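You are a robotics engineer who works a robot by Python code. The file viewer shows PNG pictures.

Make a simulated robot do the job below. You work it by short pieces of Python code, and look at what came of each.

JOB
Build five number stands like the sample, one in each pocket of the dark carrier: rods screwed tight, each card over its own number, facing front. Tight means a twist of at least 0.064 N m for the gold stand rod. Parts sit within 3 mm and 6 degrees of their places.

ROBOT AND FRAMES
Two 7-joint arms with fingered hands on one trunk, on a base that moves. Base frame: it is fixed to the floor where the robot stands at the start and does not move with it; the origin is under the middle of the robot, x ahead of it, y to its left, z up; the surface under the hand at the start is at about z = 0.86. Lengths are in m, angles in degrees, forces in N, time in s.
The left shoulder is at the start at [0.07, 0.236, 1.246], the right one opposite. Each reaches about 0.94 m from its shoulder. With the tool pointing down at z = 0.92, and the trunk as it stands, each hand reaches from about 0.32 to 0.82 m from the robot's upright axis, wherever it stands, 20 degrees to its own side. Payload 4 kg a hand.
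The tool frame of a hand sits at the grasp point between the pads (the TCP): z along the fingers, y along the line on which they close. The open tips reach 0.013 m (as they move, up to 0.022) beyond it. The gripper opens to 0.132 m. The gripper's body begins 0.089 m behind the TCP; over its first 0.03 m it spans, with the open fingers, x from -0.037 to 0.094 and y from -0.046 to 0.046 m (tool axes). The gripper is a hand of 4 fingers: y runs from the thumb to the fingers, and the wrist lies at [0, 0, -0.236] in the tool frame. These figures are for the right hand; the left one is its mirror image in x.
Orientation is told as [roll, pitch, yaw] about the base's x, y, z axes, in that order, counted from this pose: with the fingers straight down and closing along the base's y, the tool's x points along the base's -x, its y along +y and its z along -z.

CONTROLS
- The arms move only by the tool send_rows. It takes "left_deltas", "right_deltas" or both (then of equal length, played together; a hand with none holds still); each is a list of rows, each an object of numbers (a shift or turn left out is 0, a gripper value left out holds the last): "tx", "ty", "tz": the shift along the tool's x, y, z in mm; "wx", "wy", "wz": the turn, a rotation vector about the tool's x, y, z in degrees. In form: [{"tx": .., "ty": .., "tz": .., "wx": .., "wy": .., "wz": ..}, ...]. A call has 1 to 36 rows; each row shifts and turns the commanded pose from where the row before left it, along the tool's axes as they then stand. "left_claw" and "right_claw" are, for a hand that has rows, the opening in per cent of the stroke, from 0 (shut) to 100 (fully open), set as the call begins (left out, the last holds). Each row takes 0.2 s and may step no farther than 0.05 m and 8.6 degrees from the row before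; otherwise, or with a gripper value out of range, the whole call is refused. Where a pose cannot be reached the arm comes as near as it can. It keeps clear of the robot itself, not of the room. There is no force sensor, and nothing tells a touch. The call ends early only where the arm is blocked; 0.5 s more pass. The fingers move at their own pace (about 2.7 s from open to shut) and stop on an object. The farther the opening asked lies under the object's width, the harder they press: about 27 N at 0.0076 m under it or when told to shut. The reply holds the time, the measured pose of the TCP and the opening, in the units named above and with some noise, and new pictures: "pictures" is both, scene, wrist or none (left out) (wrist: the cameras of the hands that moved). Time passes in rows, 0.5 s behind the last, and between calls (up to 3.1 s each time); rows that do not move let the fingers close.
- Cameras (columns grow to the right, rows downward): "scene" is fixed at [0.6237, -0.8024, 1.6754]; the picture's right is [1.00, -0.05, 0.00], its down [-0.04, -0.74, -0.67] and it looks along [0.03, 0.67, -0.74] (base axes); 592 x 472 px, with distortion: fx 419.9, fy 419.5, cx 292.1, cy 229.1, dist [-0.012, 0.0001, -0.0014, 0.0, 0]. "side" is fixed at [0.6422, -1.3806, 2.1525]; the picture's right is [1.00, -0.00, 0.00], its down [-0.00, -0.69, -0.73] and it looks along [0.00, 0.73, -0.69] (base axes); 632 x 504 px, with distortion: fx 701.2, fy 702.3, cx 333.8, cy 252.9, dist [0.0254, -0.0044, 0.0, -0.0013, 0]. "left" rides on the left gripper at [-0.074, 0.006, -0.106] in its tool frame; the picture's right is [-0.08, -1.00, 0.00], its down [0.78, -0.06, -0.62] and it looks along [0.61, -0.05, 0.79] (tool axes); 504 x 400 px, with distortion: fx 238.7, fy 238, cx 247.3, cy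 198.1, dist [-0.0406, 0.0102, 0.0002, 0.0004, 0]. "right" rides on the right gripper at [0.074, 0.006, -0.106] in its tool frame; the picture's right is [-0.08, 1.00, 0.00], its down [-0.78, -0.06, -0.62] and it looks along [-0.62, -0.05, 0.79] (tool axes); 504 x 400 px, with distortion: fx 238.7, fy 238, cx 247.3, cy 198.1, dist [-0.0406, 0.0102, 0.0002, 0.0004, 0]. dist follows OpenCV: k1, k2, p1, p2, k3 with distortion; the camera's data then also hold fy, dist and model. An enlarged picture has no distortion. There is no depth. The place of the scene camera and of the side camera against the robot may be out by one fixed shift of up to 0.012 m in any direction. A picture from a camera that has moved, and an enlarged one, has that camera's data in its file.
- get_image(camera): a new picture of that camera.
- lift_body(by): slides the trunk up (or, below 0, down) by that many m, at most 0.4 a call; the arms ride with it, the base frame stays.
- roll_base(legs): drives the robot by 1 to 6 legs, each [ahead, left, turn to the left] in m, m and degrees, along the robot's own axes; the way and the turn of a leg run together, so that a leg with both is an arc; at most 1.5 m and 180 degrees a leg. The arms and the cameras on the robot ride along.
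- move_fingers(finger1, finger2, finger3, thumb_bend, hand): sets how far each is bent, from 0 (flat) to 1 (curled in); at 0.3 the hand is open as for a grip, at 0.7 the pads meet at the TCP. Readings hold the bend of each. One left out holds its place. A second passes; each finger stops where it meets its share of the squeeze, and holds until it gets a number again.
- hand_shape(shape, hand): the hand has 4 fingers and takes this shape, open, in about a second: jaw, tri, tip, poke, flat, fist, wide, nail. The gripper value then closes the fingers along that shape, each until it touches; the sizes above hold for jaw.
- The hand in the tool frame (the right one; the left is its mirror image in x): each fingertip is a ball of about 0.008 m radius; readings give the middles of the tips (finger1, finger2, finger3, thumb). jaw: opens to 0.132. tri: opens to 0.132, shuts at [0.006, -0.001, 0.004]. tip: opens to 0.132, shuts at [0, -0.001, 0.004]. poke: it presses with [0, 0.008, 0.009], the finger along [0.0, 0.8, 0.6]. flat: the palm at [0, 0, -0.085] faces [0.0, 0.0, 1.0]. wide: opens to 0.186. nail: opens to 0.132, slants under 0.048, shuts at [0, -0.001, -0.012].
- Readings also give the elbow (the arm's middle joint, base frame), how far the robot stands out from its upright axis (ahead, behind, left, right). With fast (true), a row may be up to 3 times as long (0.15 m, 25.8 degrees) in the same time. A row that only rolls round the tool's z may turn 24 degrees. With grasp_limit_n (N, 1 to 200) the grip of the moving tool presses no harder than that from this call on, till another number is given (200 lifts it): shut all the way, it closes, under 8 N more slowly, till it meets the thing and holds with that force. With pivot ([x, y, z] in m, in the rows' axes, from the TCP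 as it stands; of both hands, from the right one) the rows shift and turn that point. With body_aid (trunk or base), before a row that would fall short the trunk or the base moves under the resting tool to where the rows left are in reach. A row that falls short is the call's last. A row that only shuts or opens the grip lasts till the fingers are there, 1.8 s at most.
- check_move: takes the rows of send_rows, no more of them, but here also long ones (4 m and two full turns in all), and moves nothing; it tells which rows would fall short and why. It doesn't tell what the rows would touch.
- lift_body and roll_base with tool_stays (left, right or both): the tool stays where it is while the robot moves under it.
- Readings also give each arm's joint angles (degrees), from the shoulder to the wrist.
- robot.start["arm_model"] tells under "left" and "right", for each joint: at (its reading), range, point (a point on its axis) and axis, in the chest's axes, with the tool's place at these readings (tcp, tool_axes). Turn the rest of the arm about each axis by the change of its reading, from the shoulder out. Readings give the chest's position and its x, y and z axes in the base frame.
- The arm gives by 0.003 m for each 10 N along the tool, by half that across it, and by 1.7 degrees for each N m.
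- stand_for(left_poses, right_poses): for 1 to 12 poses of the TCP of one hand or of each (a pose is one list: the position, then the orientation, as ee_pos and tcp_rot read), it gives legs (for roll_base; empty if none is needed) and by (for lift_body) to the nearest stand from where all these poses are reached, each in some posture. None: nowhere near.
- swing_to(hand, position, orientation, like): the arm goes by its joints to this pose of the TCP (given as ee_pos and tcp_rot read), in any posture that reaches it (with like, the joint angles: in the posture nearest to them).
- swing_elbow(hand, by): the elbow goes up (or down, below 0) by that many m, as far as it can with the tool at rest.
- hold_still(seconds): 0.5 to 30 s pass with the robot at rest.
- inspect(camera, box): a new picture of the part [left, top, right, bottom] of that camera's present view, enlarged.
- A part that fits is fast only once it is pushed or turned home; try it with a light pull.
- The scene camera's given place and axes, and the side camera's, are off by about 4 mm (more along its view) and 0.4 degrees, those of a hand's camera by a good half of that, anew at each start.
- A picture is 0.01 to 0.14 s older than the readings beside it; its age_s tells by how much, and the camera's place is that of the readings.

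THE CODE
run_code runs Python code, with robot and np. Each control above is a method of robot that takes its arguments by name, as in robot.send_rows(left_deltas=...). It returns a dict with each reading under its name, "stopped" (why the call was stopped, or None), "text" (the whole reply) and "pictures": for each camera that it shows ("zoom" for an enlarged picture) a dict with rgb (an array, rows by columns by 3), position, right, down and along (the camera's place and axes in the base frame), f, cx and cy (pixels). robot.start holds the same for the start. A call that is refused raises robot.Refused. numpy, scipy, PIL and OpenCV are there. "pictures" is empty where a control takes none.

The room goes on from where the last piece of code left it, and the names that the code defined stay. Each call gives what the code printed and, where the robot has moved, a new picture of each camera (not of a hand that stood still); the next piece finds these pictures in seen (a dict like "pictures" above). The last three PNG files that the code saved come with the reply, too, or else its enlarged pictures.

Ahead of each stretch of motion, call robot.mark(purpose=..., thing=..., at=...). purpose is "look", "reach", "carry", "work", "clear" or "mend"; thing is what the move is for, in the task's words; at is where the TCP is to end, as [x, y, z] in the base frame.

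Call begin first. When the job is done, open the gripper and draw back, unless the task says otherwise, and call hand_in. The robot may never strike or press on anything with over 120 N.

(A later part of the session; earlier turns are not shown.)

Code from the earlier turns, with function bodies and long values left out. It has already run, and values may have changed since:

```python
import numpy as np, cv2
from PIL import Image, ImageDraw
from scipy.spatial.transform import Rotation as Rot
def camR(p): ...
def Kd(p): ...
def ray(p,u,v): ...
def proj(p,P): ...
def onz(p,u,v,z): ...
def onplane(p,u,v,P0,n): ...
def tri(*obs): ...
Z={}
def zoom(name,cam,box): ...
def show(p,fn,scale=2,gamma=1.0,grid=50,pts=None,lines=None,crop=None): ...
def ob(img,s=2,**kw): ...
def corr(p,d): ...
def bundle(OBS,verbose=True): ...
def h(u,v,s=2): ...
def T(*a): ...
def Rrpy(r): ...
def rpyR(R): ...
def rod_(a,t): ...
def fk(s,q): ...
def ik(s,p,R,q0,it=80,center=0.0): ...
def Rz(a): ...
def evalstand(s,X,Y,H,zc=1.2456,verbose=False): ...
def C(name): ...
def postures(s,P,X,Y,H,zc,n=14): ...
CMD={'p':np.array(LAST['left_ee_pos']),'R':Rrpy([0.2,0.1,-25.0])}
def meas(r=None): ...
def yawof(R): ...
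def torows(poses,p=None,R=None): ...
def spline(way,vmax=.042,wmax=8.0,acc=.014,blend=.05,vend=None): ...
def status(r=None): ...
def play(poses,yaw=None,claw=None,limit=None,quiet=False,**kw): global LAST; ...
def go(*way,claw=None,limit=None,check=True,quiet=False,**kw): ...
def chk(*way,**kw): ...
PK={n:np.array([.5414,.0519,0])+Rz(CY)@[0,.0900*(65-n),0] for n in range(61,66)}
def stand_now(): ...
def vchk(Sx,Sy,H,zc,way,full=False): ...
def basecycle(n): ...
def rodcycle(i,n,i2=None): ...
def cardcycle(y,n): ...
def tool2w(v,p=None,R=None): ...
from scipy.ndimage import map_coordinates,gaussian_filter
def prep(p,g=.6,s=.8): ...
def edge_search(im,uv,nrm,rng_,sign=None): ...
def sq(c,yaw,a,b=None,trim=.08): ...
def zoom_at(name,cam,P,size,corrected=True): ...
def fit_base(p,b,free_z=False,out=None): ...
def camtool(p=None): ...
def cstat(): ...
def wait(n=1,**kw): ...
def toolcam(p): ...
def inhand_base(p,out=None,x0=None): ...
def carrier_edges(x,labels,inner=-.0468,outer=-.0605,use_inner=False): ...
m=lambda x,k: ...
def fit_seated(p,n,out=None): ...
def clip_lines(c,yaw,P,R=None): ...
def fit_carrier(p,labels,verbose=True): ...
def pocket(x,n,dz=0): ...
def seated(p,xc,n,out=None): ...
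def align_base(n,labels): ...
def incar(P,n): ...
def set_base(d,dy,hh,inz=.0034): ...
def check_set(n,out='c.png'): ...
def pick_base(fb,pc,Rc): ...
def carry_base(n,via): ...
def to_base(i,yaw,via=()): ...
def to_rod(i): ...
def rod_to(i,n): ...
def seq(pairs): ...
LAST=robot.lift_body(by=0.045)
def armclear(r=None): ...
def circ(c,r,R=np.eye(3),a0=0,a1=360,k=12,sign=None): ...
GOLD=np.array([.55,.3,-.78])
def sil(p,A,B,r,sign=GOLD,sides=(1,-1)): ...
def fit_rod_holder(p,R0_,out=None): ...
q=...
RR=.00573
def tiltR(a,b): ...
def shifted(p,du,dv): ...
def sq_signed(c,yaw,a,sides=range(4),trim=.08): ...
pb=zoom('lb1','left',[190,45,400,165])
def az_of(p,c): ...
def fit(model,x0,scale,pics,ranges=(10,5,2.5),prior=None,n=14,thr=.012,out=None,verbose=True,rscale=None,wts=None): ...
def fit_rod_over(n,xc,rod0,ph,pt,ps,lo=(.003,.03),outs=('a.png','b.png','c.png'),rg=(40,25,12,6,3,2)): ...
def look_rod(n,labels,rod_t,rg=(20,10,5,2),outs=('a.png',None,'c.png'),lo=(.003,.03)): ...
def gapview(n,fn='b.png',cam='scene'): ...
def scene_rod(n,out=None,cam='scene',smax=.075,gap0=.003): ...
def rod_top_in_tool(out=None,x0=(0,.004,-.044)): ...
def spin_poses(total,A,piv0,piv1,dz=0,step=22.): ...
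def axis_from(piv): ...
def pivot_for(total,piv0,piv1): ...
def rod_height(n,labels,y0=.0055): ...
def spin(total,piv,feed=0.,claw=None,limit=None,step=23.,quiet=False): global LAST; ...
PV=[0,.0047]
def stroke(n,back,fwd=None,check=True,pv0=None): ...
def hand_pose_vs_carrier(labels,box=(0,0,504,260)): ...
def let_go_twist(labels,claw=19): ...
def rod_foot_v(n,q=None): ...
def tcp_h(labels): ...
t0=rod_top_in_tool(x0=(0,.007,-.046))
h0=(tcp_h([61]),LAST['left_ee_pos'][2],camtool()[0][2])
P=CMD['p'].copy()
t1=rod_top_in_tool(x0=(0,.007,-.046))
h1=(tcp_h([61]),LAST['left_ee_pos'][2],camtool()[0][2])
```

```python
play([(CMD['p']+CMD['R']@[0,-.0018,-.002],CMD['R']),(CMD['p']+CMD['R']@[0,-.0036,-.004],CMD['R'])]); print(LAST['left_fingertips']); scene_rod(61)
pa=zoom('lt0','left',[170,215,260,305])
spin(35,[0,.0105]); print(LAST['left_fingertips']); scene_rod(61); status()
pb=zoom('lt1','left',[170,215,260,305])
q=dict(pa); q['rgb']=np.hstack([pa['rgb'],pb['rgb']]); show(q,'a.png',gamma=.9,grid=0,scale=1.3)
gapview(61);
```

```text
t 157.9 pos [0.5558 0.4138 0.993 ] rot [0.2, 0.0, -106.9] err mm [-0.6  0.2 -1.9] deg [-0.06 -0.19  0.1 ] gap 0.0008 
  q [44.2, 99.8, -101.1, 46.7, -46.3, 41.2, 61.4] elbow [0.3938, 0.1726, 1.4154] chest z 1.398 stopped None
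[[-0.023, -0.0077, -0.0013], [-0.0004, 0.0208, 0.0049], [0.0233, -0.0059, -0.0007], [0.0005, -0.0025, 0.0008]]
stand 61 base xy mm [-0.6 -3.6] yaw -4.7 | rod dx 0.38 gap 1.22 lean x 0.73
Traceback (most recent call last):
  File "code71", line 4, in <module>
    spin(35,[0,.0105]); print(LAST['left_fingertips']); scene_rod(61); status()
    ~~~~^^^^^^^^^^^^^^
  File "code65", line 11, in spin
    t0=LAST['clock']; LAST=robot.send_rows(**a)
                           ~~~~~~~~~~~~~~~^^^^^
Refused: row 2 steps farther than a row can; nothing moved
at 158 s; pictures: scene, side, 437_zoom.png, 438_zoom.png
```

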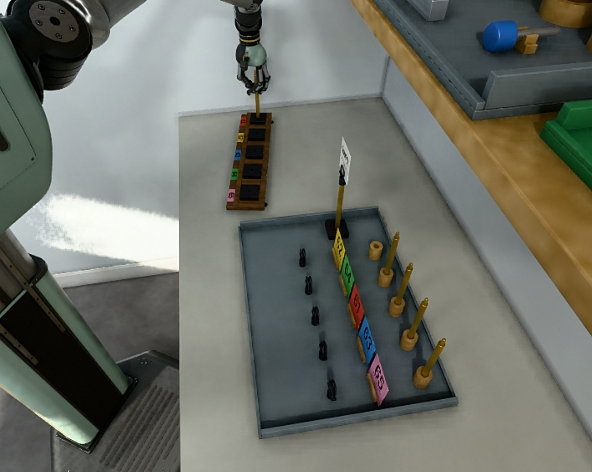

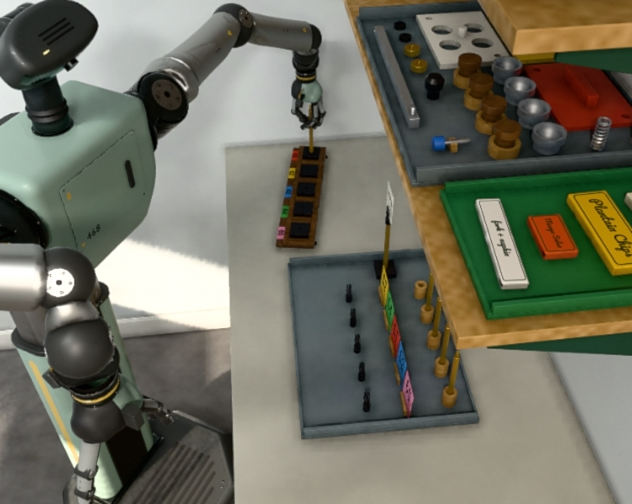

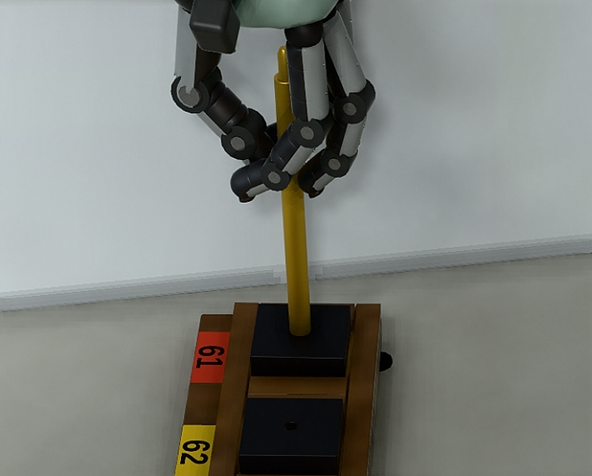

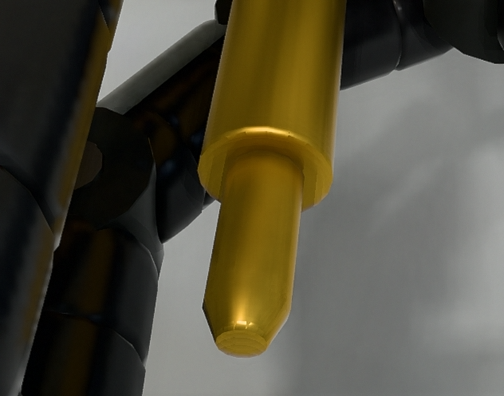

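```python
spin(35,[0,.0105],step=8.); print(LAST['left_fingertips']); scene_rod(61); status()
pb=zoom('lt1','left',[170,215,260,305])
q=dict(pa); q['rgb']=np.hstack([pa['rgb'],pb['rgb']]); show(q,'a.png',gamma=.9,grid=0,scale=1.3)
gapview(61);
```

```text
spin 35 rows 5 dt 1.4 J7 31.5 tips [-0.0077, 0.0208, -0.0025]
[[-0.023, -0.0077, -0.0013], [-0.0004, 0.0208, 0.0049], [0.0233, -0.0059, -0.0007], [0.0005, -0.0025, 0.0008]]
stand 61 base xy mm [-0.5 -3. ] yaw -5.7 | rod dx 0.5 gap 1.07 lean x 0.91
t 159.3 pos [0.5594 0.4205 0.9944] rot [0.3, -0.2, -142.0] err mm [-0.6  1.7 -0.5] deg [-0.36 -0.03  0.  ] gap 0.0 
  q [32.4, 98.6, -95.7, 45.2, -39.7, 45.8, 31.5] elbow [0.4057, 0.1676, 1.4149] chest z 1.3993 stopped None
at 159 s; pictures: scene, left, side, a.png, b.png
```

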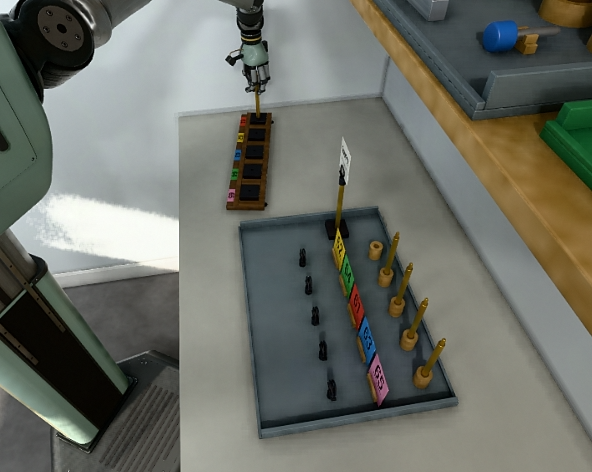

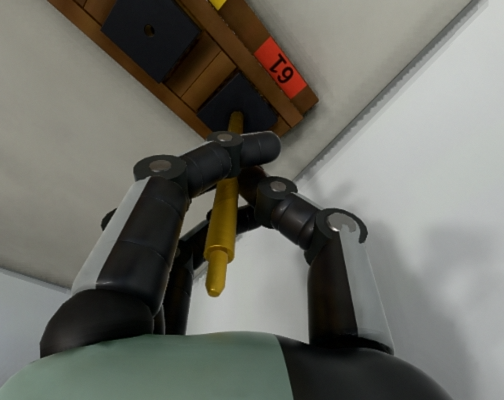

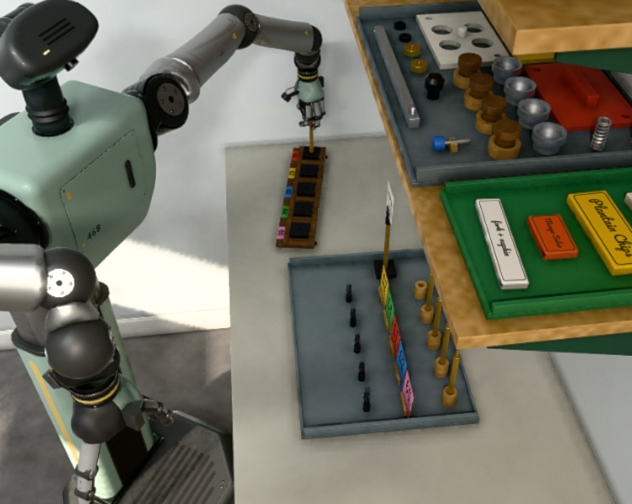

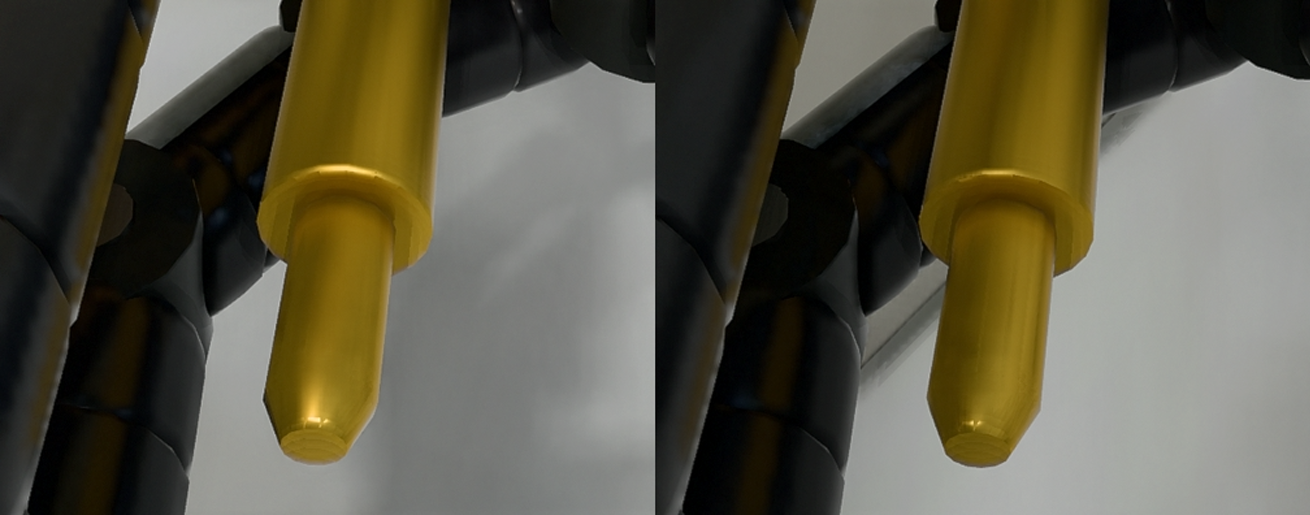

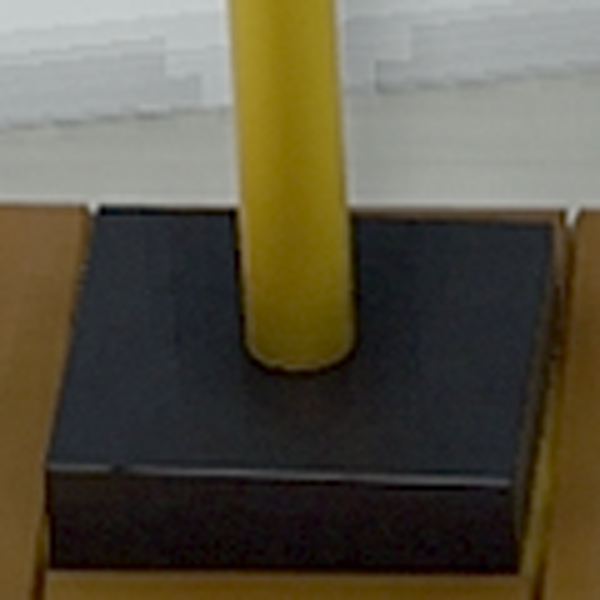

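```python
def facet_profile(p,out=None,y0=.0105):
    """radius of the shoulder's rim against angle, in the tool frame"""
    q=toolcam(p)
    def m(x,k):
        o=np.array(x[:3]); up=np.array([0,0,-1.]); Ra=Rz(180)
        return q,sil(q,o-up*.010,o-up*.001,RR)+circ(o,RR,Ra,85,135,3,GOLD)+circ(o,RR,Ra,-135,-85,3,GOLD)
    x=fit(m,[0,y0,-.0465],[.001]*3,[p],ranges=(40,20,8,3),prior=[.0005,.01,.01],n=8,verbose=False)
    im=prep(p,1,.6); a=np.arange(-180,180,1.); o=x[:3]; rr=np.arange(.0045,.0066,.00002)
    P=o+np.stack([np.outer(rr,np.cos(np.radians(a))),np.outer(rr,np.sin(np.radians(a))),np.zeros((len(rr),len(a)))],-1)
    uv=proj(q,P.reshape(-1,3)).reshape(len(rr),len(a),2)
    U=np.stack([map_coordinates(im[...,c],[uv[...,1],uv[...,0]],order=1,mode='nearest') for c in range(3)],-1)
    return x,U
xa,Ua=facet_profile(Z['lt0']); xb,Ub=facet_profile(Z['lt1']); print(xa,xb)
I=np.vstack([Ua,Ub]); I=cv2.resize((np.clip(I*1.4,0,1)*255).astype(np.uint8),None,fx=3.5,fy=3,interpolation=cv2.INTER_CUBIC); Image.fromarray(I).save('a.png')
q=dict(pa); q['rgb']=np.hstack([pa['rgb'][115:225,190:345],pb['rgb'][119:229,194:349]]); show(q,'b.png',gamma=.9,grid=0,scale=4)
```

```text
[-0.0004  0.0113 -0.0483] [-0.0003  0.0109 -0.0483]
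at 159 s; pictures: a.png, b.png
```

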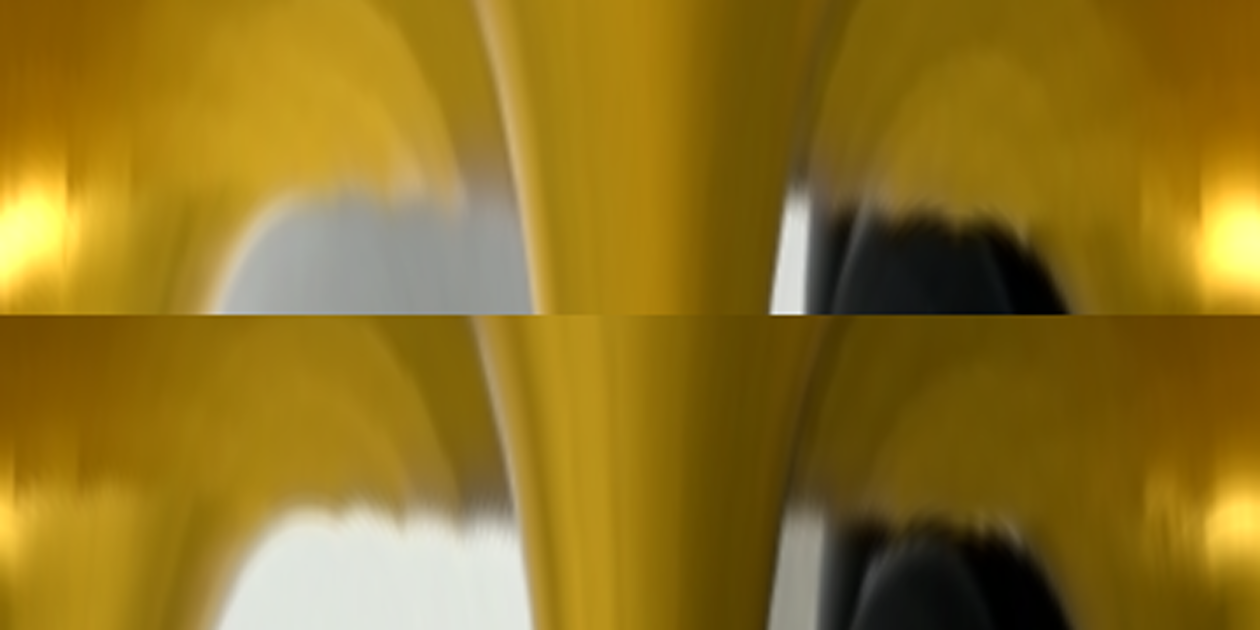

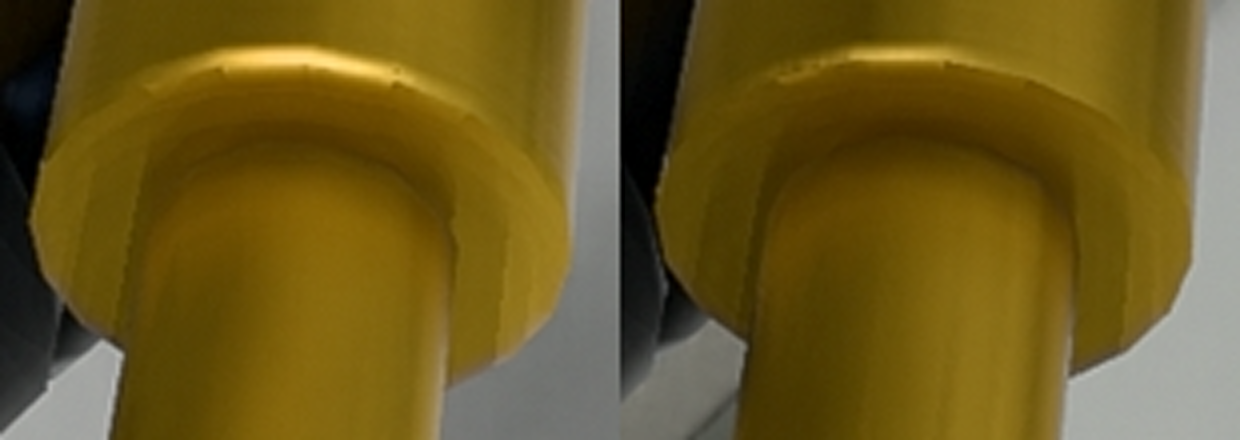

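```python
RODS={i:np.array([.8495,-.1712,0])+(i-1)*np.array([.00848,-.0796,0]) for i in range(1,6)}
def rod_hover(i,yaw): return (RODS[i]+[0,0,1.069]-Rrpy([0,0,yaw])@[0,.004,0])
robot.mark(purpose='clear',thing='gold stand rod',at=list(CMD['p']+[0,0,.09]))
wait(1,claw=27,quiet=True); scene_rod(61)
up=CMD['p']+CMD['R']@[0,.005,0]
way=[([up[0],up[1],1.088],218),([.56,.33,1.088],228),([.575,.05,1.035],255),([.63,-.18,1.04],265),([.73,-.27,1.07],270),(rod_hover(2,270),270)]
print(chk(*way,blend=.025))
robot.mark(purpose='reach',thing='gold stand rod',at=[*RODS[2][:2],.98])
go(*way,blend=.025,vend=.004,acc=.012); cstat(); armclear()
p=zoom('lr','left',[140,60,360,235]); pc,Rc=camtool(p)
x=fit_rod_holder(p,RODS[2],'a.png'); off=Rc.T@(np.r_[x[:2],pc[2]]-pc); print(x,off*1000)
```

```text
stand 61 base xy mm [-0.7 -3.4] yaw -4.6 | rod dx 0.86 gap 0.95 lean x 0.22
(25, 'every row is in reach')
t 167.5 pos [ 0.8526 -0.2485  1.0677] rot [-0.1, -0.1, -90.0] err mm [-1.4  2.3 -1.3] deg [-0.1  0.1 -0. ] gap 0.0353 
  q [102.1, 38.1, -121.2, 62.2, -72.9, 19.4, 139.4] elbow [0.6138, -0.096, 1.4444] chest z 1.4002 stopped None
  cam-derived tcp [ 0.8533 -0.2505  1.0677] err mm [-0.7  0.3 -1.3] deg [-0.15  0.1   0.19]
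  elbow [ 0.613 -0.097  1.445] j5 [ 0.831 -0.264  1.379] axis to shelf 0.078
  fit: n [(92, 96)] median px [np.float64(0.31)]
[ 0.8596 -0.2499  0.0057  0.0152  0.    ] [ 0.533   6.287  -0.0126]
at 167 s; pictures: scene, left, side, a.png
```

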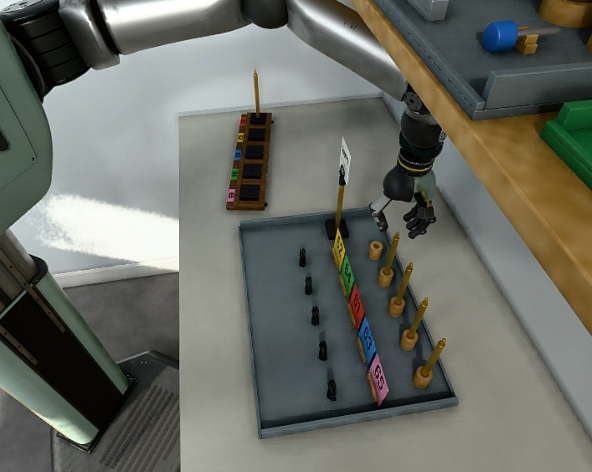

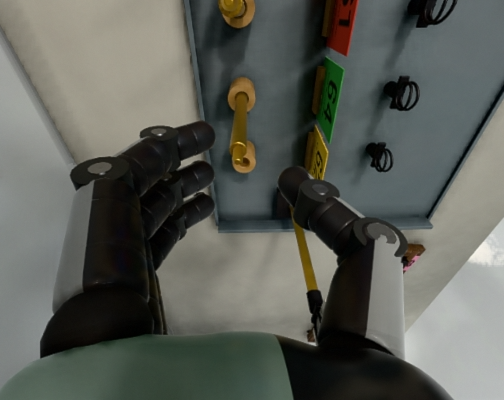

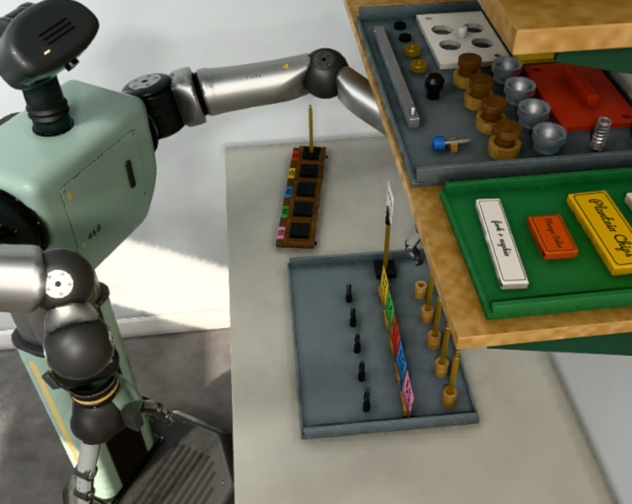

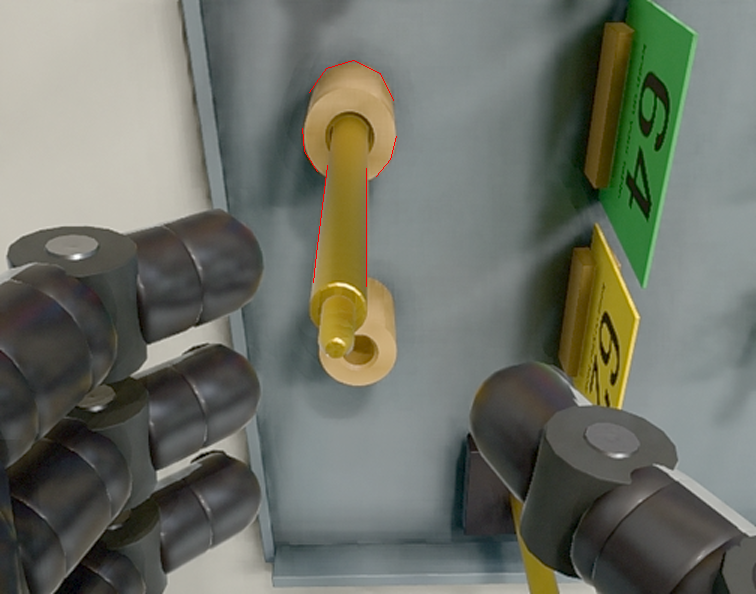

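```python
def pick_rod(off,pc,Rc):
    dxy=(Rc@[off[0],off[1]-.0043,0])[:2]; P=CMD['p']+[*dxy,0]; dz=pc[2]-.980; y=CMD['yaw']
    go((P-[0,0,.025],y),(P-[0,0,dz],y),vmax=.03,acc=.01,vend=.004,blend=.015,quiet=True)
    wait(1,claw=2); print(LAST['left_fingertips'])
    assert .011<LAST['left_fingertips'][1][1]<.02
def carry_rod(i,n,yaw,via=None):
    robot.mark(purpose='carry',thing='gold stand rod',at=[*PK[n][:2],1.005])
    Hn=np.r_[PK[n][:2]+[-.0007,-.0004],1.022]-Rrpy([0,0,yaw])@[0,.0045,0]; y0=CMD['yaw']; P=CMD['p']; f=lambda s:y0+(yaw-y0)*s
    way=[([P[0],P[1],1.077],y0),([.735,P[1]-.01 if P[1]<-.27 else -.265,1.077],y0)]+(via or[([.63,-.18,1.042],y0),([.575,0.0,1.036],f(.35))])+[([Hn[0],Hn[1]-.01,1.034],yaw),(Hn,yaw)]
    go(*way,blend=.03,vend=.004,acc=.012); cstat()
pick_rod(off,pc,Rc)
carry_rod(2,62,362)
rod_t=(np.array([0,.0045,.1062]),np.array([0,0,-1.]))
b,xr,rod_t=look_rod(62,[63,64],rod_t,rg=(40,25,12,6,3,2),outs=('a.png','b.png','c.png'))
```

```text
t 171.6 pos [ 0.8551 -0.25    0.9769] rot [0.0, -0.1, -90.0] err mm [-0.9  0.3 -4.4] deg [-0.1  0.   0. ] gap 0.0064 
  q [92.2, 35.3, -122.5, 56.1, -64.1, 18.3, 139.6] elbow [0.6157, -0.1168, 1.3961] chest z 1.4017 stopped None
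[[-0.0228, 0.0054, 0.0041], [0.0004, 0.0135, 0.006], [0.0226, 0.0097, 0.0045], [-0.0002, -0.0112, 0.0026]]
t 177.6 pos [0.5564 0.3195 1.0168] rot [0.1, 0.0, 2.0] err mm [-2.4  3.1 -5.2] deg [ 0.1  0.  -0. ] gap 0.0031 
  q [74.1, 113.3, -99.4, 74.2, -68.2, 12.3, 169.8] elbow [0.3156, 0.1949, 1.425] chest z 1.4016 stopped None
  cam-derived tcp [0.5564 0.3165 1.0175] err mm [-2.3  0.1 -4.5] deg [ 0.07 -0.1   0.1 ]
  fit: n [(75, 84)] median px [np.float64(0.28)]
  fit: n [(10, 56)] median px [np.float64(0.12)]
  fit: n [(17, 42)] median px [np.float64(0.12)]
  fit: n [(10, 56), (0, 48), (12, 48)] median px [np.float64(0.64), None, np.float64(0.35)]
base [ 0.5526  0.3234  0.8945 -4.4753] scene shift [1.4 3.1] 
body end from hole mm [11.74 -1.81 21.16] tilt [  7.93 -38.11]
in tool: bottom [ -7.9   4.7 101.8] at pinch [52.5 -5.6 25.6] tcp from hole [  3.9  -6.9 122.9]
at 178 s; pictures: scene, left, side, a.png, b.png, c.png
```

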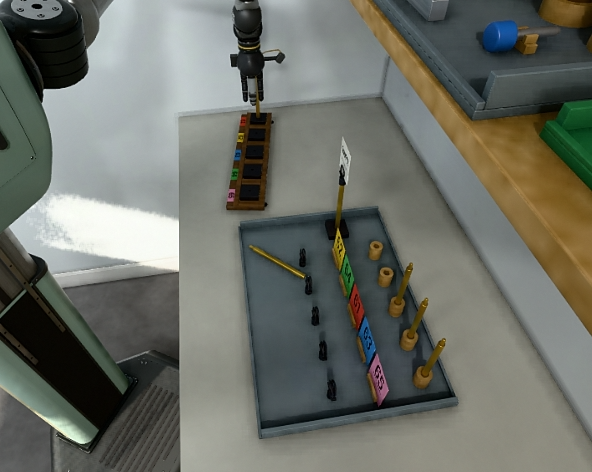

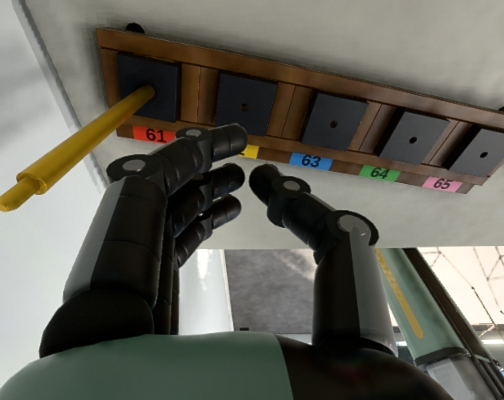

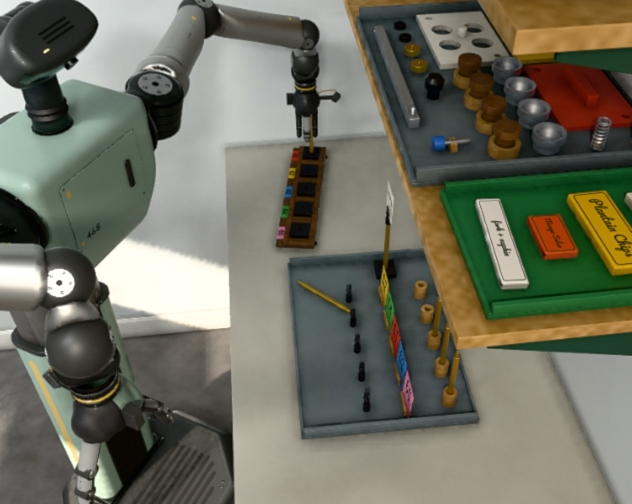

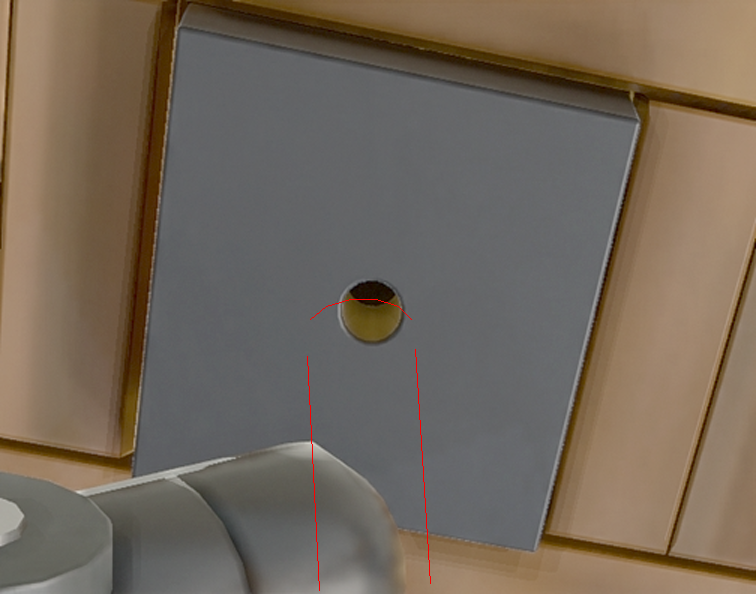

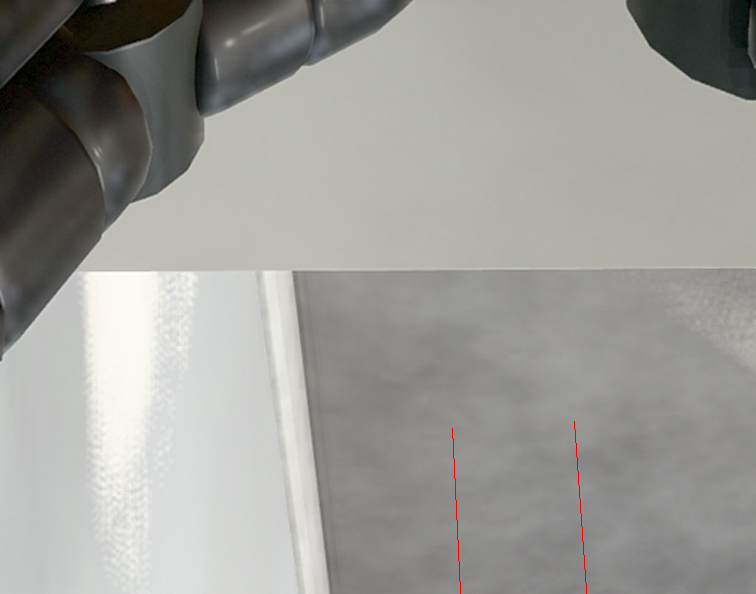

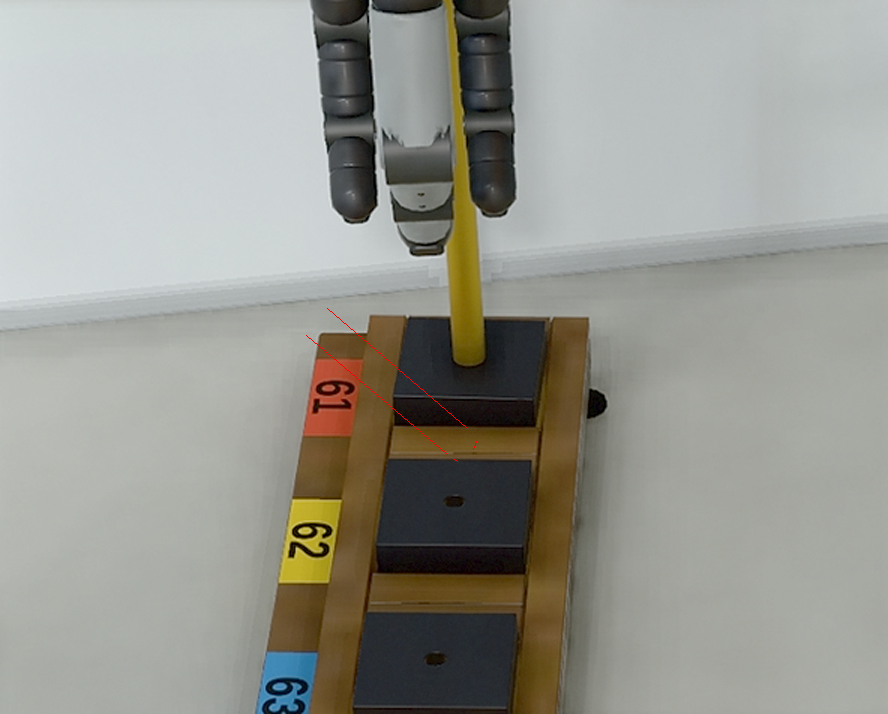

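```python
n_=zoom('sc_far3','scene',[235,195,415,335]); a=cv2.cvtColor(Z['sc_far2']['rgb'],cv2.COLOR_RGB2GRAY); b_=cv2.cvtColor(n_['rgb'],cv2.COLOR_RGB2GRAY)
q=dict(n_); q['rgb']=np.dstack([a,b_,b_]); show(q,'a.png',gamma=.7,grid=0)
show(zoom('sc_lie','scene',[235,225,335,305]),'b.png',gamma=.65)
show(zoom('side_lie','side',[280,260,385,345]),'c.png',gamma=.65)
```

```text
at 178 s; pictures: a.png, b.png, c.png
```

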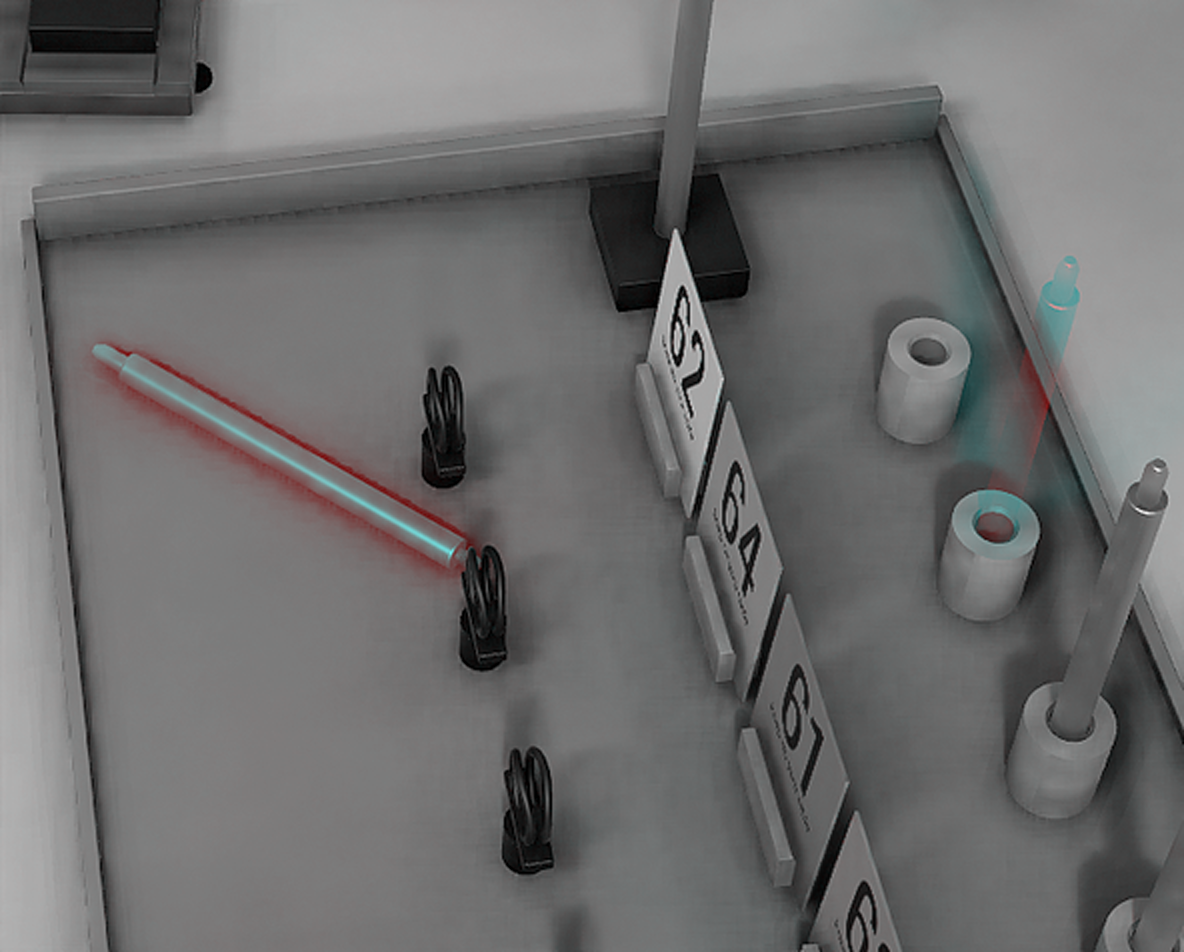

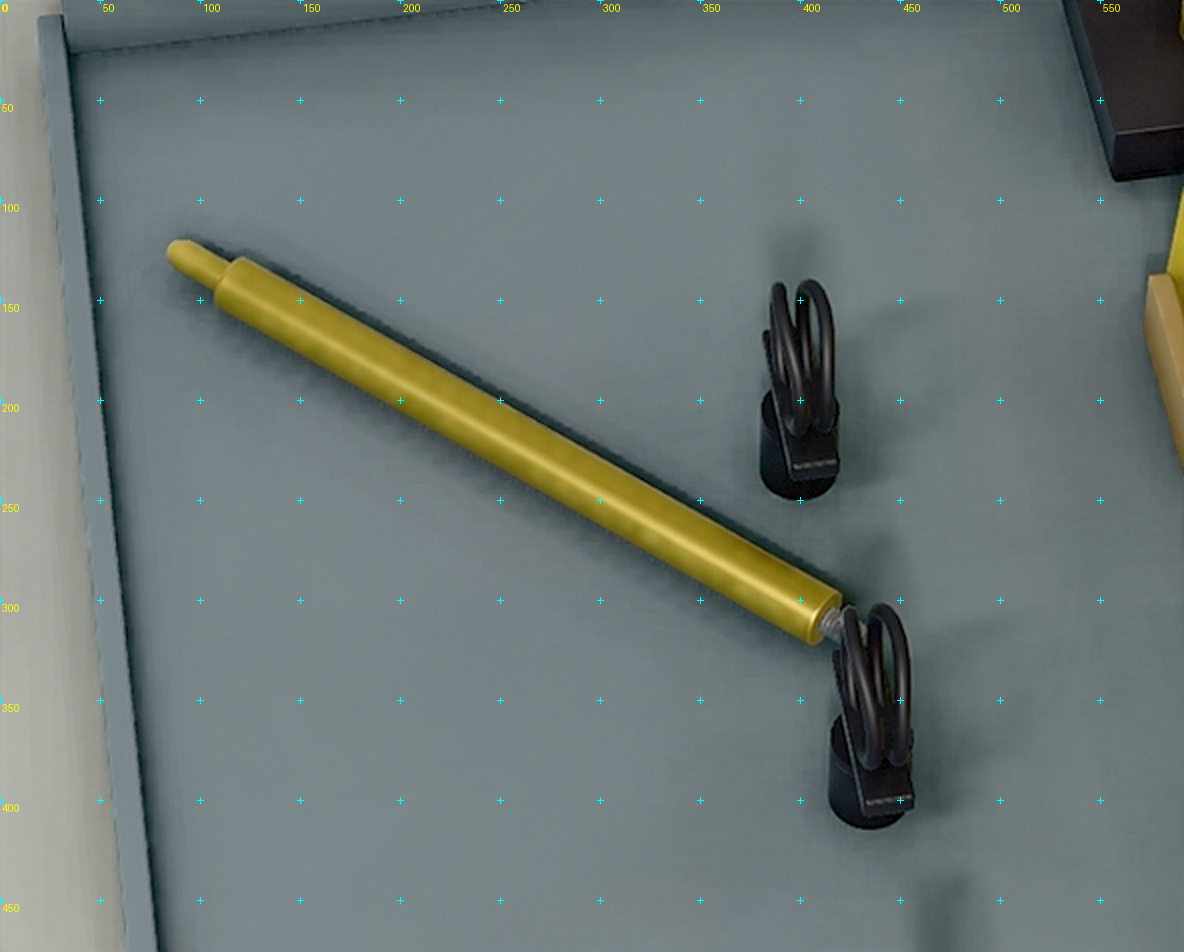

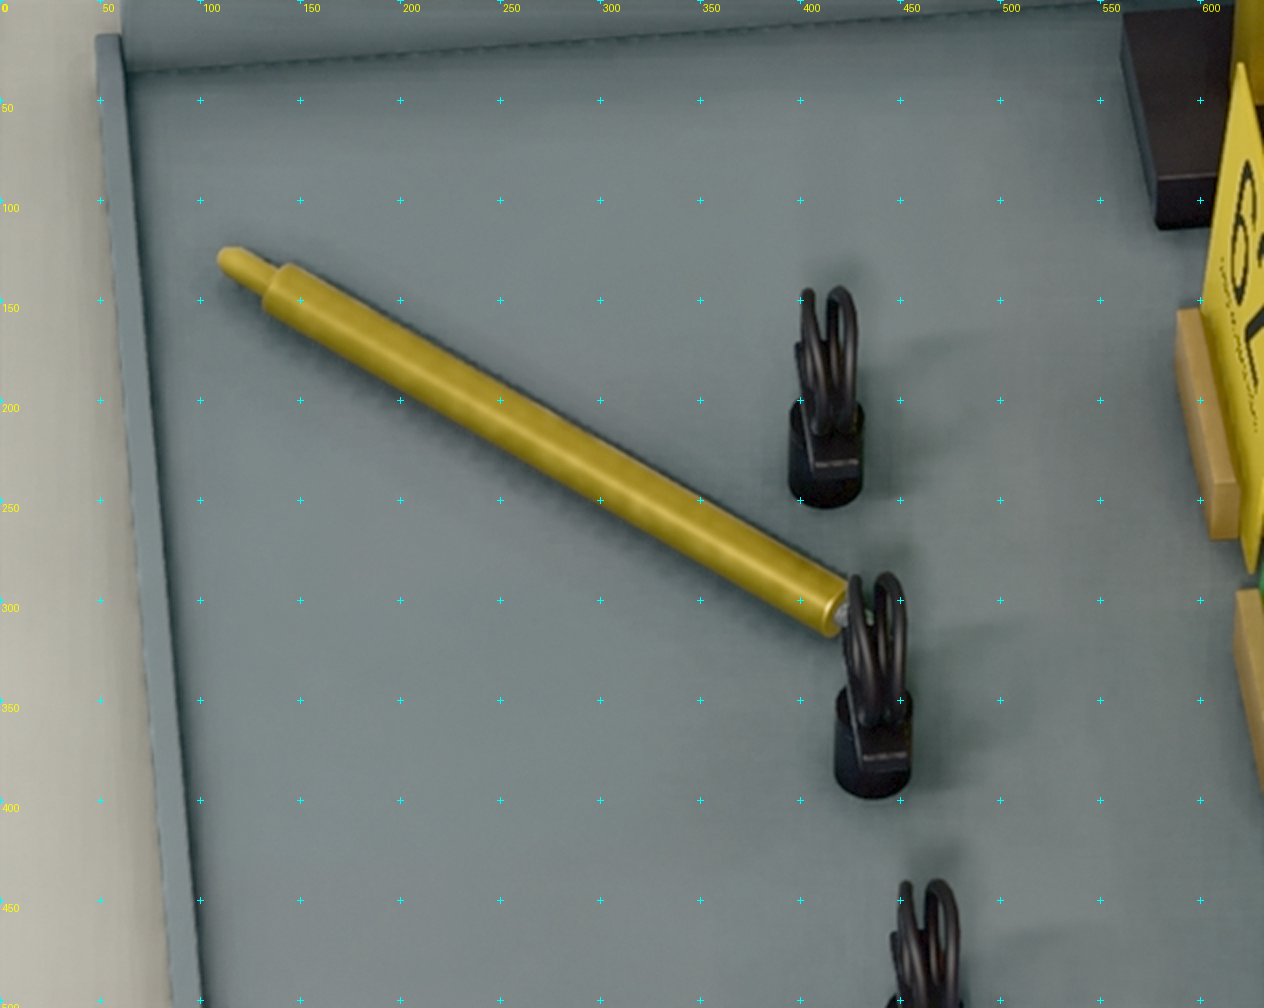

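```python
CMD['p']=CMD['p']+[-.0015,.001,-.004]
zr=.8655+RR
for nm,a_,b_ in[('sc_lie',(231,281),(824,618)),('side_lie',(277,288),(836,608))]:
    S_,E_=onz(C(nm),*h(*a_),zr),onz(C(nm),*h(*b_),zr); print(S_,E_,np.linalg.norm(S_-E_),np.degrees(np.arctan2(*(S_-E_)[[1,0]])))
S_,E_=onz(C('sc_lie'),*h(231,281),zr),onz(C('sc_lie'),*h(824,618),zr); ur=(S_-E_)/np.linalg.norm(S_-E_); G=E_+ur*.092+[-.0003,-.0008,0]; yg=np.degrees(np.arctan2(ur[1],ur[0])); print(G,yg)
def Rlevel(phi,down=0):
    z=Rz(phi)@[np.cos(np.radians(down)),0,-np.sin(np.radians(down))]; y=Rz(phi)@[0,1,0]; return np.c_[np.cross(y,z),y,z]
def spline2(way,vmax=.04,wmax=7.5,acc=.012,blend=.04,vend=.005,start=None):
    p0,R0_=start or(CMD['p'],CMD['R']); W=[]; qp=None
    for P,R in[(p0,R0_)]+list(way):
        q=Rot.from_matrix(R).as_quat()
        if qp is not None and q@qp<0: q=-q
        qp=q; W.append(np.r_[P,q])
    W=np.array(W); kw=vmax/wmax
    def dist(a,b): return max(np.linalg.norm(b[:3]-a[:3]),kw*np.degrees((Rot.from_quat(a[3:]).inv()*Rot.from_quat(b[3:])).magnitude()))
    K=[W[0]]
    for i in range(1,len(W)-1):
        a,b,c=W[i-1],W[i],W[i+1]; s=b+(a-b)*min(.5,blend/max(dist(a,b),1e-9)); e=b+(c-b)*min(.5,blend/max(dist(b,c),1e-9))
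        for t in np.linspace(0,1,10): K.append((1-t)**2*s+2*t*(1-t)*b+t*t*e)
    K.append(W[-1]); pts=[K[0]]
    for a,b in zip(K[:-1],K[1:]):
        k=max(1,int(dist(a,b)/.02))
        pts+=[a+(b-a)*j/k for j in range(1,k+1)]
    pts=np.array(pts); S=np.r_[0,np.cumsum([dist(a,b) for a,b in zip(pts[:-1],pts[1:])])]; L=S[-1]; n=1
    while True:
        k=np.arange(n); v=np.minimum(vmax,np.minimum(acc*(k+1),vend+acc*(n-1-k)))
        if v.sum()>=L: break
        n+=1
    out=[]
    for si in np.cumsum(v)/v.sum()*L:
        x=np.array([np.interp(si,S,pts[:,j]) for j in range(7)]); out.append((x[:3],Rot.from_quat(x[3:]).as_matrix()))
    return out
def chk2(way): return robot.check_move(left_deltas=torows([(np.array(p_),R_) for p_,R_ in way]))['text'].split('\nleft f')[0].replace('left hand would fall short: ','')[:170]
V=lambda y:Rrpy([0,0,y])
pre=[([.555,.2,1.0],V(290)),([.57,.0,.98],V(210)),([G[0],G[1],.95],V(yg)),([G[0],G[1],.875],V(yg)),([G[0],G[1],.97],V(yg))]
H62=np.array([.5585,.3205])
for phi in(90,70,50):
  for midphi in(yg,110,phi):
    w=pre+[([.60,-.05,1.02],Rlevel(midphi,50)),([.58,.1,1.03],Rlevel((phi+midphi)/2,15)),([*H62,1.02],Rlevel(phi)),([*H62,.99],Rlevel(phi)),([*H62,.99],Rlevel(phi-45)),
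       ([H62[0]-.05,H62[1]-.03,1.0],Rlevel(phi-45)),([H62[0]-.03,H62[1]-.02,1.08],Rlevel(phi-45,45)),([*H62,1.09],V(phi-45)),([*H62,1.0],V(phi-45))]
    print(phi,round(midphi),chk2(w))
```

```text
[ 0.5552 -0.1371  0.8712] [ 0.6738 -0.23    0.8712] 0.15064193329979447 141.89660106574567
[ 0.5548 -0.1373  0.8712] [ 0.6732 -0.229   0.8712] 0.149743162797945 142.2363713090022
[ 0.6011 -0.1741  0.8712] 141.89660106574567
90 142 row 6, 7, 8, 9, 10, 11, 12, 13, 14 (row 6: joint 3, 5 at its end (1 is at the shoulder); short by 0.005 m and 1.0 degrees; another posture of the arm reaches the last pos
90 110 row 6, 7, 8, 9, 10, 11, 12, 13, 14 (row 6: joint 3, 5 at its end (1 is at the shoulder); short by 0.005 m and 2.0 degrees; another posture of the arm reaches the last pos
90 90 row 6, 7, 8, 9, 10, 11, 12, 13, 14 (row 6: joint 3, 5 at its end (1 is at the shoulder); short by 0.01 m and 4.0 degrees; another posture of the arm reaches the last pose
70 142 row 6, 7, 8, 9, 10, 11, 12, 13, 14 (row 6: joint 3, 5 at its end (1 is at the shoulder); short by 0.005 m and 1.0 degrees; another posture of the arm reaches the last pos
70 110 row 6, 7, 8, 9, 10, 11, 12, 13, 14 (row 6: joint 3, 5 at its end (1 is at the shoulder); short by 0.005 m and 2.0 degrees; another posture of the arm reaches the last pos
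70 70 row 6, 7, 8, 9, 10, 11, 12, 13, 14 (row 6: joint 3, 5 at its end (1 is at the shoulder); short by 0.018 m and 10.0 degrees; another posture of the arm reaches the last po
50 142 row 6, 7, 8, 9, 10, 11, 12, 13, 14 (row 6: joint 3, 5 at its end (1 is at the shoulder); short by 0.005 m and 1.0 degrees; another posture of the arm reaches the last pos
50 110 row 6, 7, 8, 9, 10, 11, 12, 13, 14 (row 6: joint 3, 5 at its end (1 is at the shoulder); short by 0.005 m and 2.0 degrees; another posture of the arm reaches the last pos
50 50 row 6, 7, 8, 9, 10, 11, 12, 13, 14 (row 6: joint 3, 5 at its end (1 is at the shoulder); short by 0.027 m and 18.0 degrees; another posture of the arm reaches the last po
at 178 s; pictures: scene, side
```

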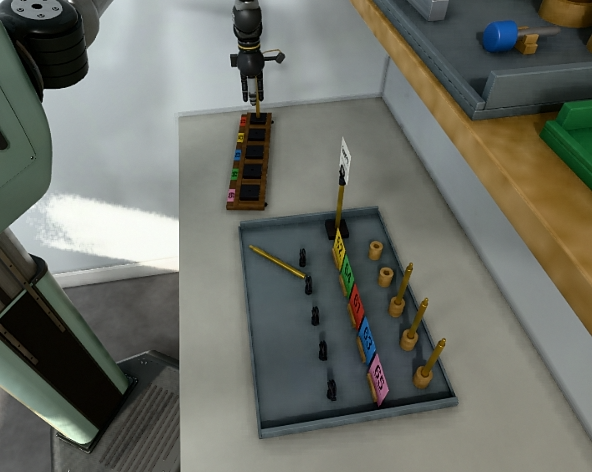

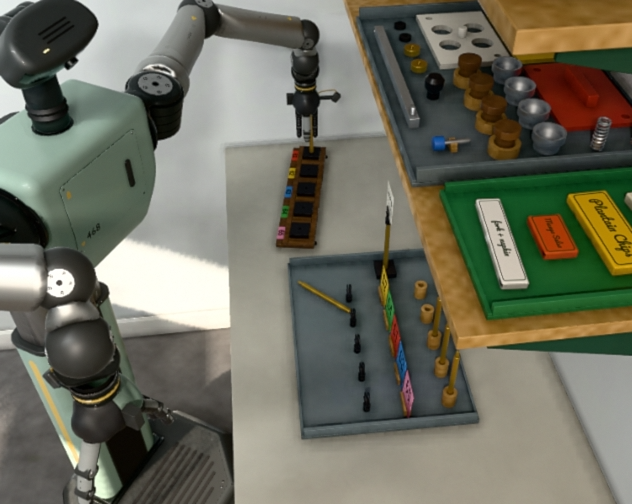

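```python
res=[]
for phi in(100,75,50,25):
  for Pm,ym in[([.60,-.05,.99],yg),([.60,-.05,.99],phi),([.60,.12,1.0],phi),([.59,.2,1.01],phi),([.62,-.2,1.0],phi)]:
    w=pre+[(Pm,V(ym)),([.58,.24,1.03],Rlevel(phi,45)),([*H62,1.02],Rlevel(phi)),([*H62,.99],Rlevel(phi)),([*H62,.99],Rlevel(phi-45))]
    print(phi,Pm,round(ym),chk2(w)[:110])
```

```text
100 [0.6, -0.05, 0.99] 142 row 8, 9, 10 (row 8: joint 1, 5 at its end (1 is at the shoulder); short by 0.049 m and 27.0 degrees; another 
100 [0.6, -0.05, 0.99] 100 row 8, 9, 10 (row 8: joint 1 at its end (1 is at the shoulder); short by 0.049 m and 26.0 degrees; another pos
100 [0.6, 0.12, 1.0] 100 row 8, 9, 10 (row 8: joint 1 at its end (1 is at the shoulder); short by 0.05 m and 26.0 degrees; another post
100 [0.59, 0.2, 1.01] 100 row 8, 9, 10 (row 8: joint 1, 5 at its end (1 is at the shoulder); short by 0.049 m and 26.0 degrees; another 
100 [0.62, -0.2, 1.0] 100 row 7, 8, 9, 10 (row 7: joint 3, 5 at its end (1 is at the shoulder); short by 0.259 m and 26.0 degrees; anoth
75 [0.6, -0.05, 0.99] 142 row 8, 9, 10 (row 8: joint 1, 5 at its end (1 is at the shoulder); short by 0.039 m and 22.0 degrees; another 
75 [0.6, -0.05, 0.99] 75 row 8, 9, 10 (row 8: joint 5 at its end (1 is at the shoulder); short by 0.055 m and 29.0 degrees; another pos
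75 [0.6, 0.12, 1.0] 75 row 8, 9, 10 (row 8: joint 5 at its end (1 is at the shoulder); short by 0.055 m and 29.0 degrees; another pos
75 [0.59, 0.2, 1.01] 75 row 8, 9, 10 (row 8: joint 5 at its end (1 is at the shoulder); short by 0.055 m and 29.0 degrees; another pos
75 [0.62, -0.2, 1.0] 75 row 7, 8, 9, 10 (row 7: joint 3, 5 at its end (1 is at the shoulder); short by 0.262 m and 27.0 degrees; anoth
50 [0.6, -0.05, 0.99] 142 row 8, 9, 10 (row 8: joint 5, 7 at its end (1 is at the shoulder); short by 0.032 m and 18.0 degrees; another 
50 [0.6, -0.05, 0.99] 50 row 8, 9, 10 (row 8: joint 5, 7 at its end (1 is at the shoulder); short by 0.034 m and 18.0 degrees; another 
50 [0.6, 0.12, 1.0] 50 row 8, 9, 10 (row 8: joint 5, 7 at its end (1 is at the shoulder); short by 0.034 m and 18.0 degrees; another 
50 [0.59, 0.2, 1.01] 50 row 8, 9, 10 (row 8: joint 5, 7 at its end (1 is at the shoulder); short by 0.034 m and 18.0 degrees; another 
50 [0.62, -0.2, 1.0] 50 row 8, 9, 10 (row 8: joint 5, 7 at its end (1 is at the shoulder); short by 0.033 m and 18.0 degrees; another 
25 [0.6, -0.05, 0.99] 142 row 8, 9, 10 (row 8: joint 3, 5 at its end (1 is at the shoulder); short by 0.038 m and 21.0 degrees; another 
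25 [0.6, -0.05, 0.99] 25 row 8, 9, 10 (row 8: joint 3, 5 at its end (1 is at the shoulder); short by 0.039 m and 21.0 degrees; another 
25 [0.6, 0.12, 1.0] 25 row 8, 9, 10 (row 8: joint 3, 5 at its end (1 is at the shoulder); short by 0.039 m and 21.0 degrees; another 
25 [0.59, 0.2, 1.01] 25 row 8, 9, 10 (row 8: joint 3, 5 at its end (1 is at the shoulder); short by 0.039 m and 21.0 degrees; another 
25 [0.62, -0.2, 1.0] 25 row 8, 9, 10 (row 8: joint 3, 5 at its end (1 is at the shoulder); short by 0.039 m and 21.0 degrees; another
at 178 s; pictures: scene, side
```

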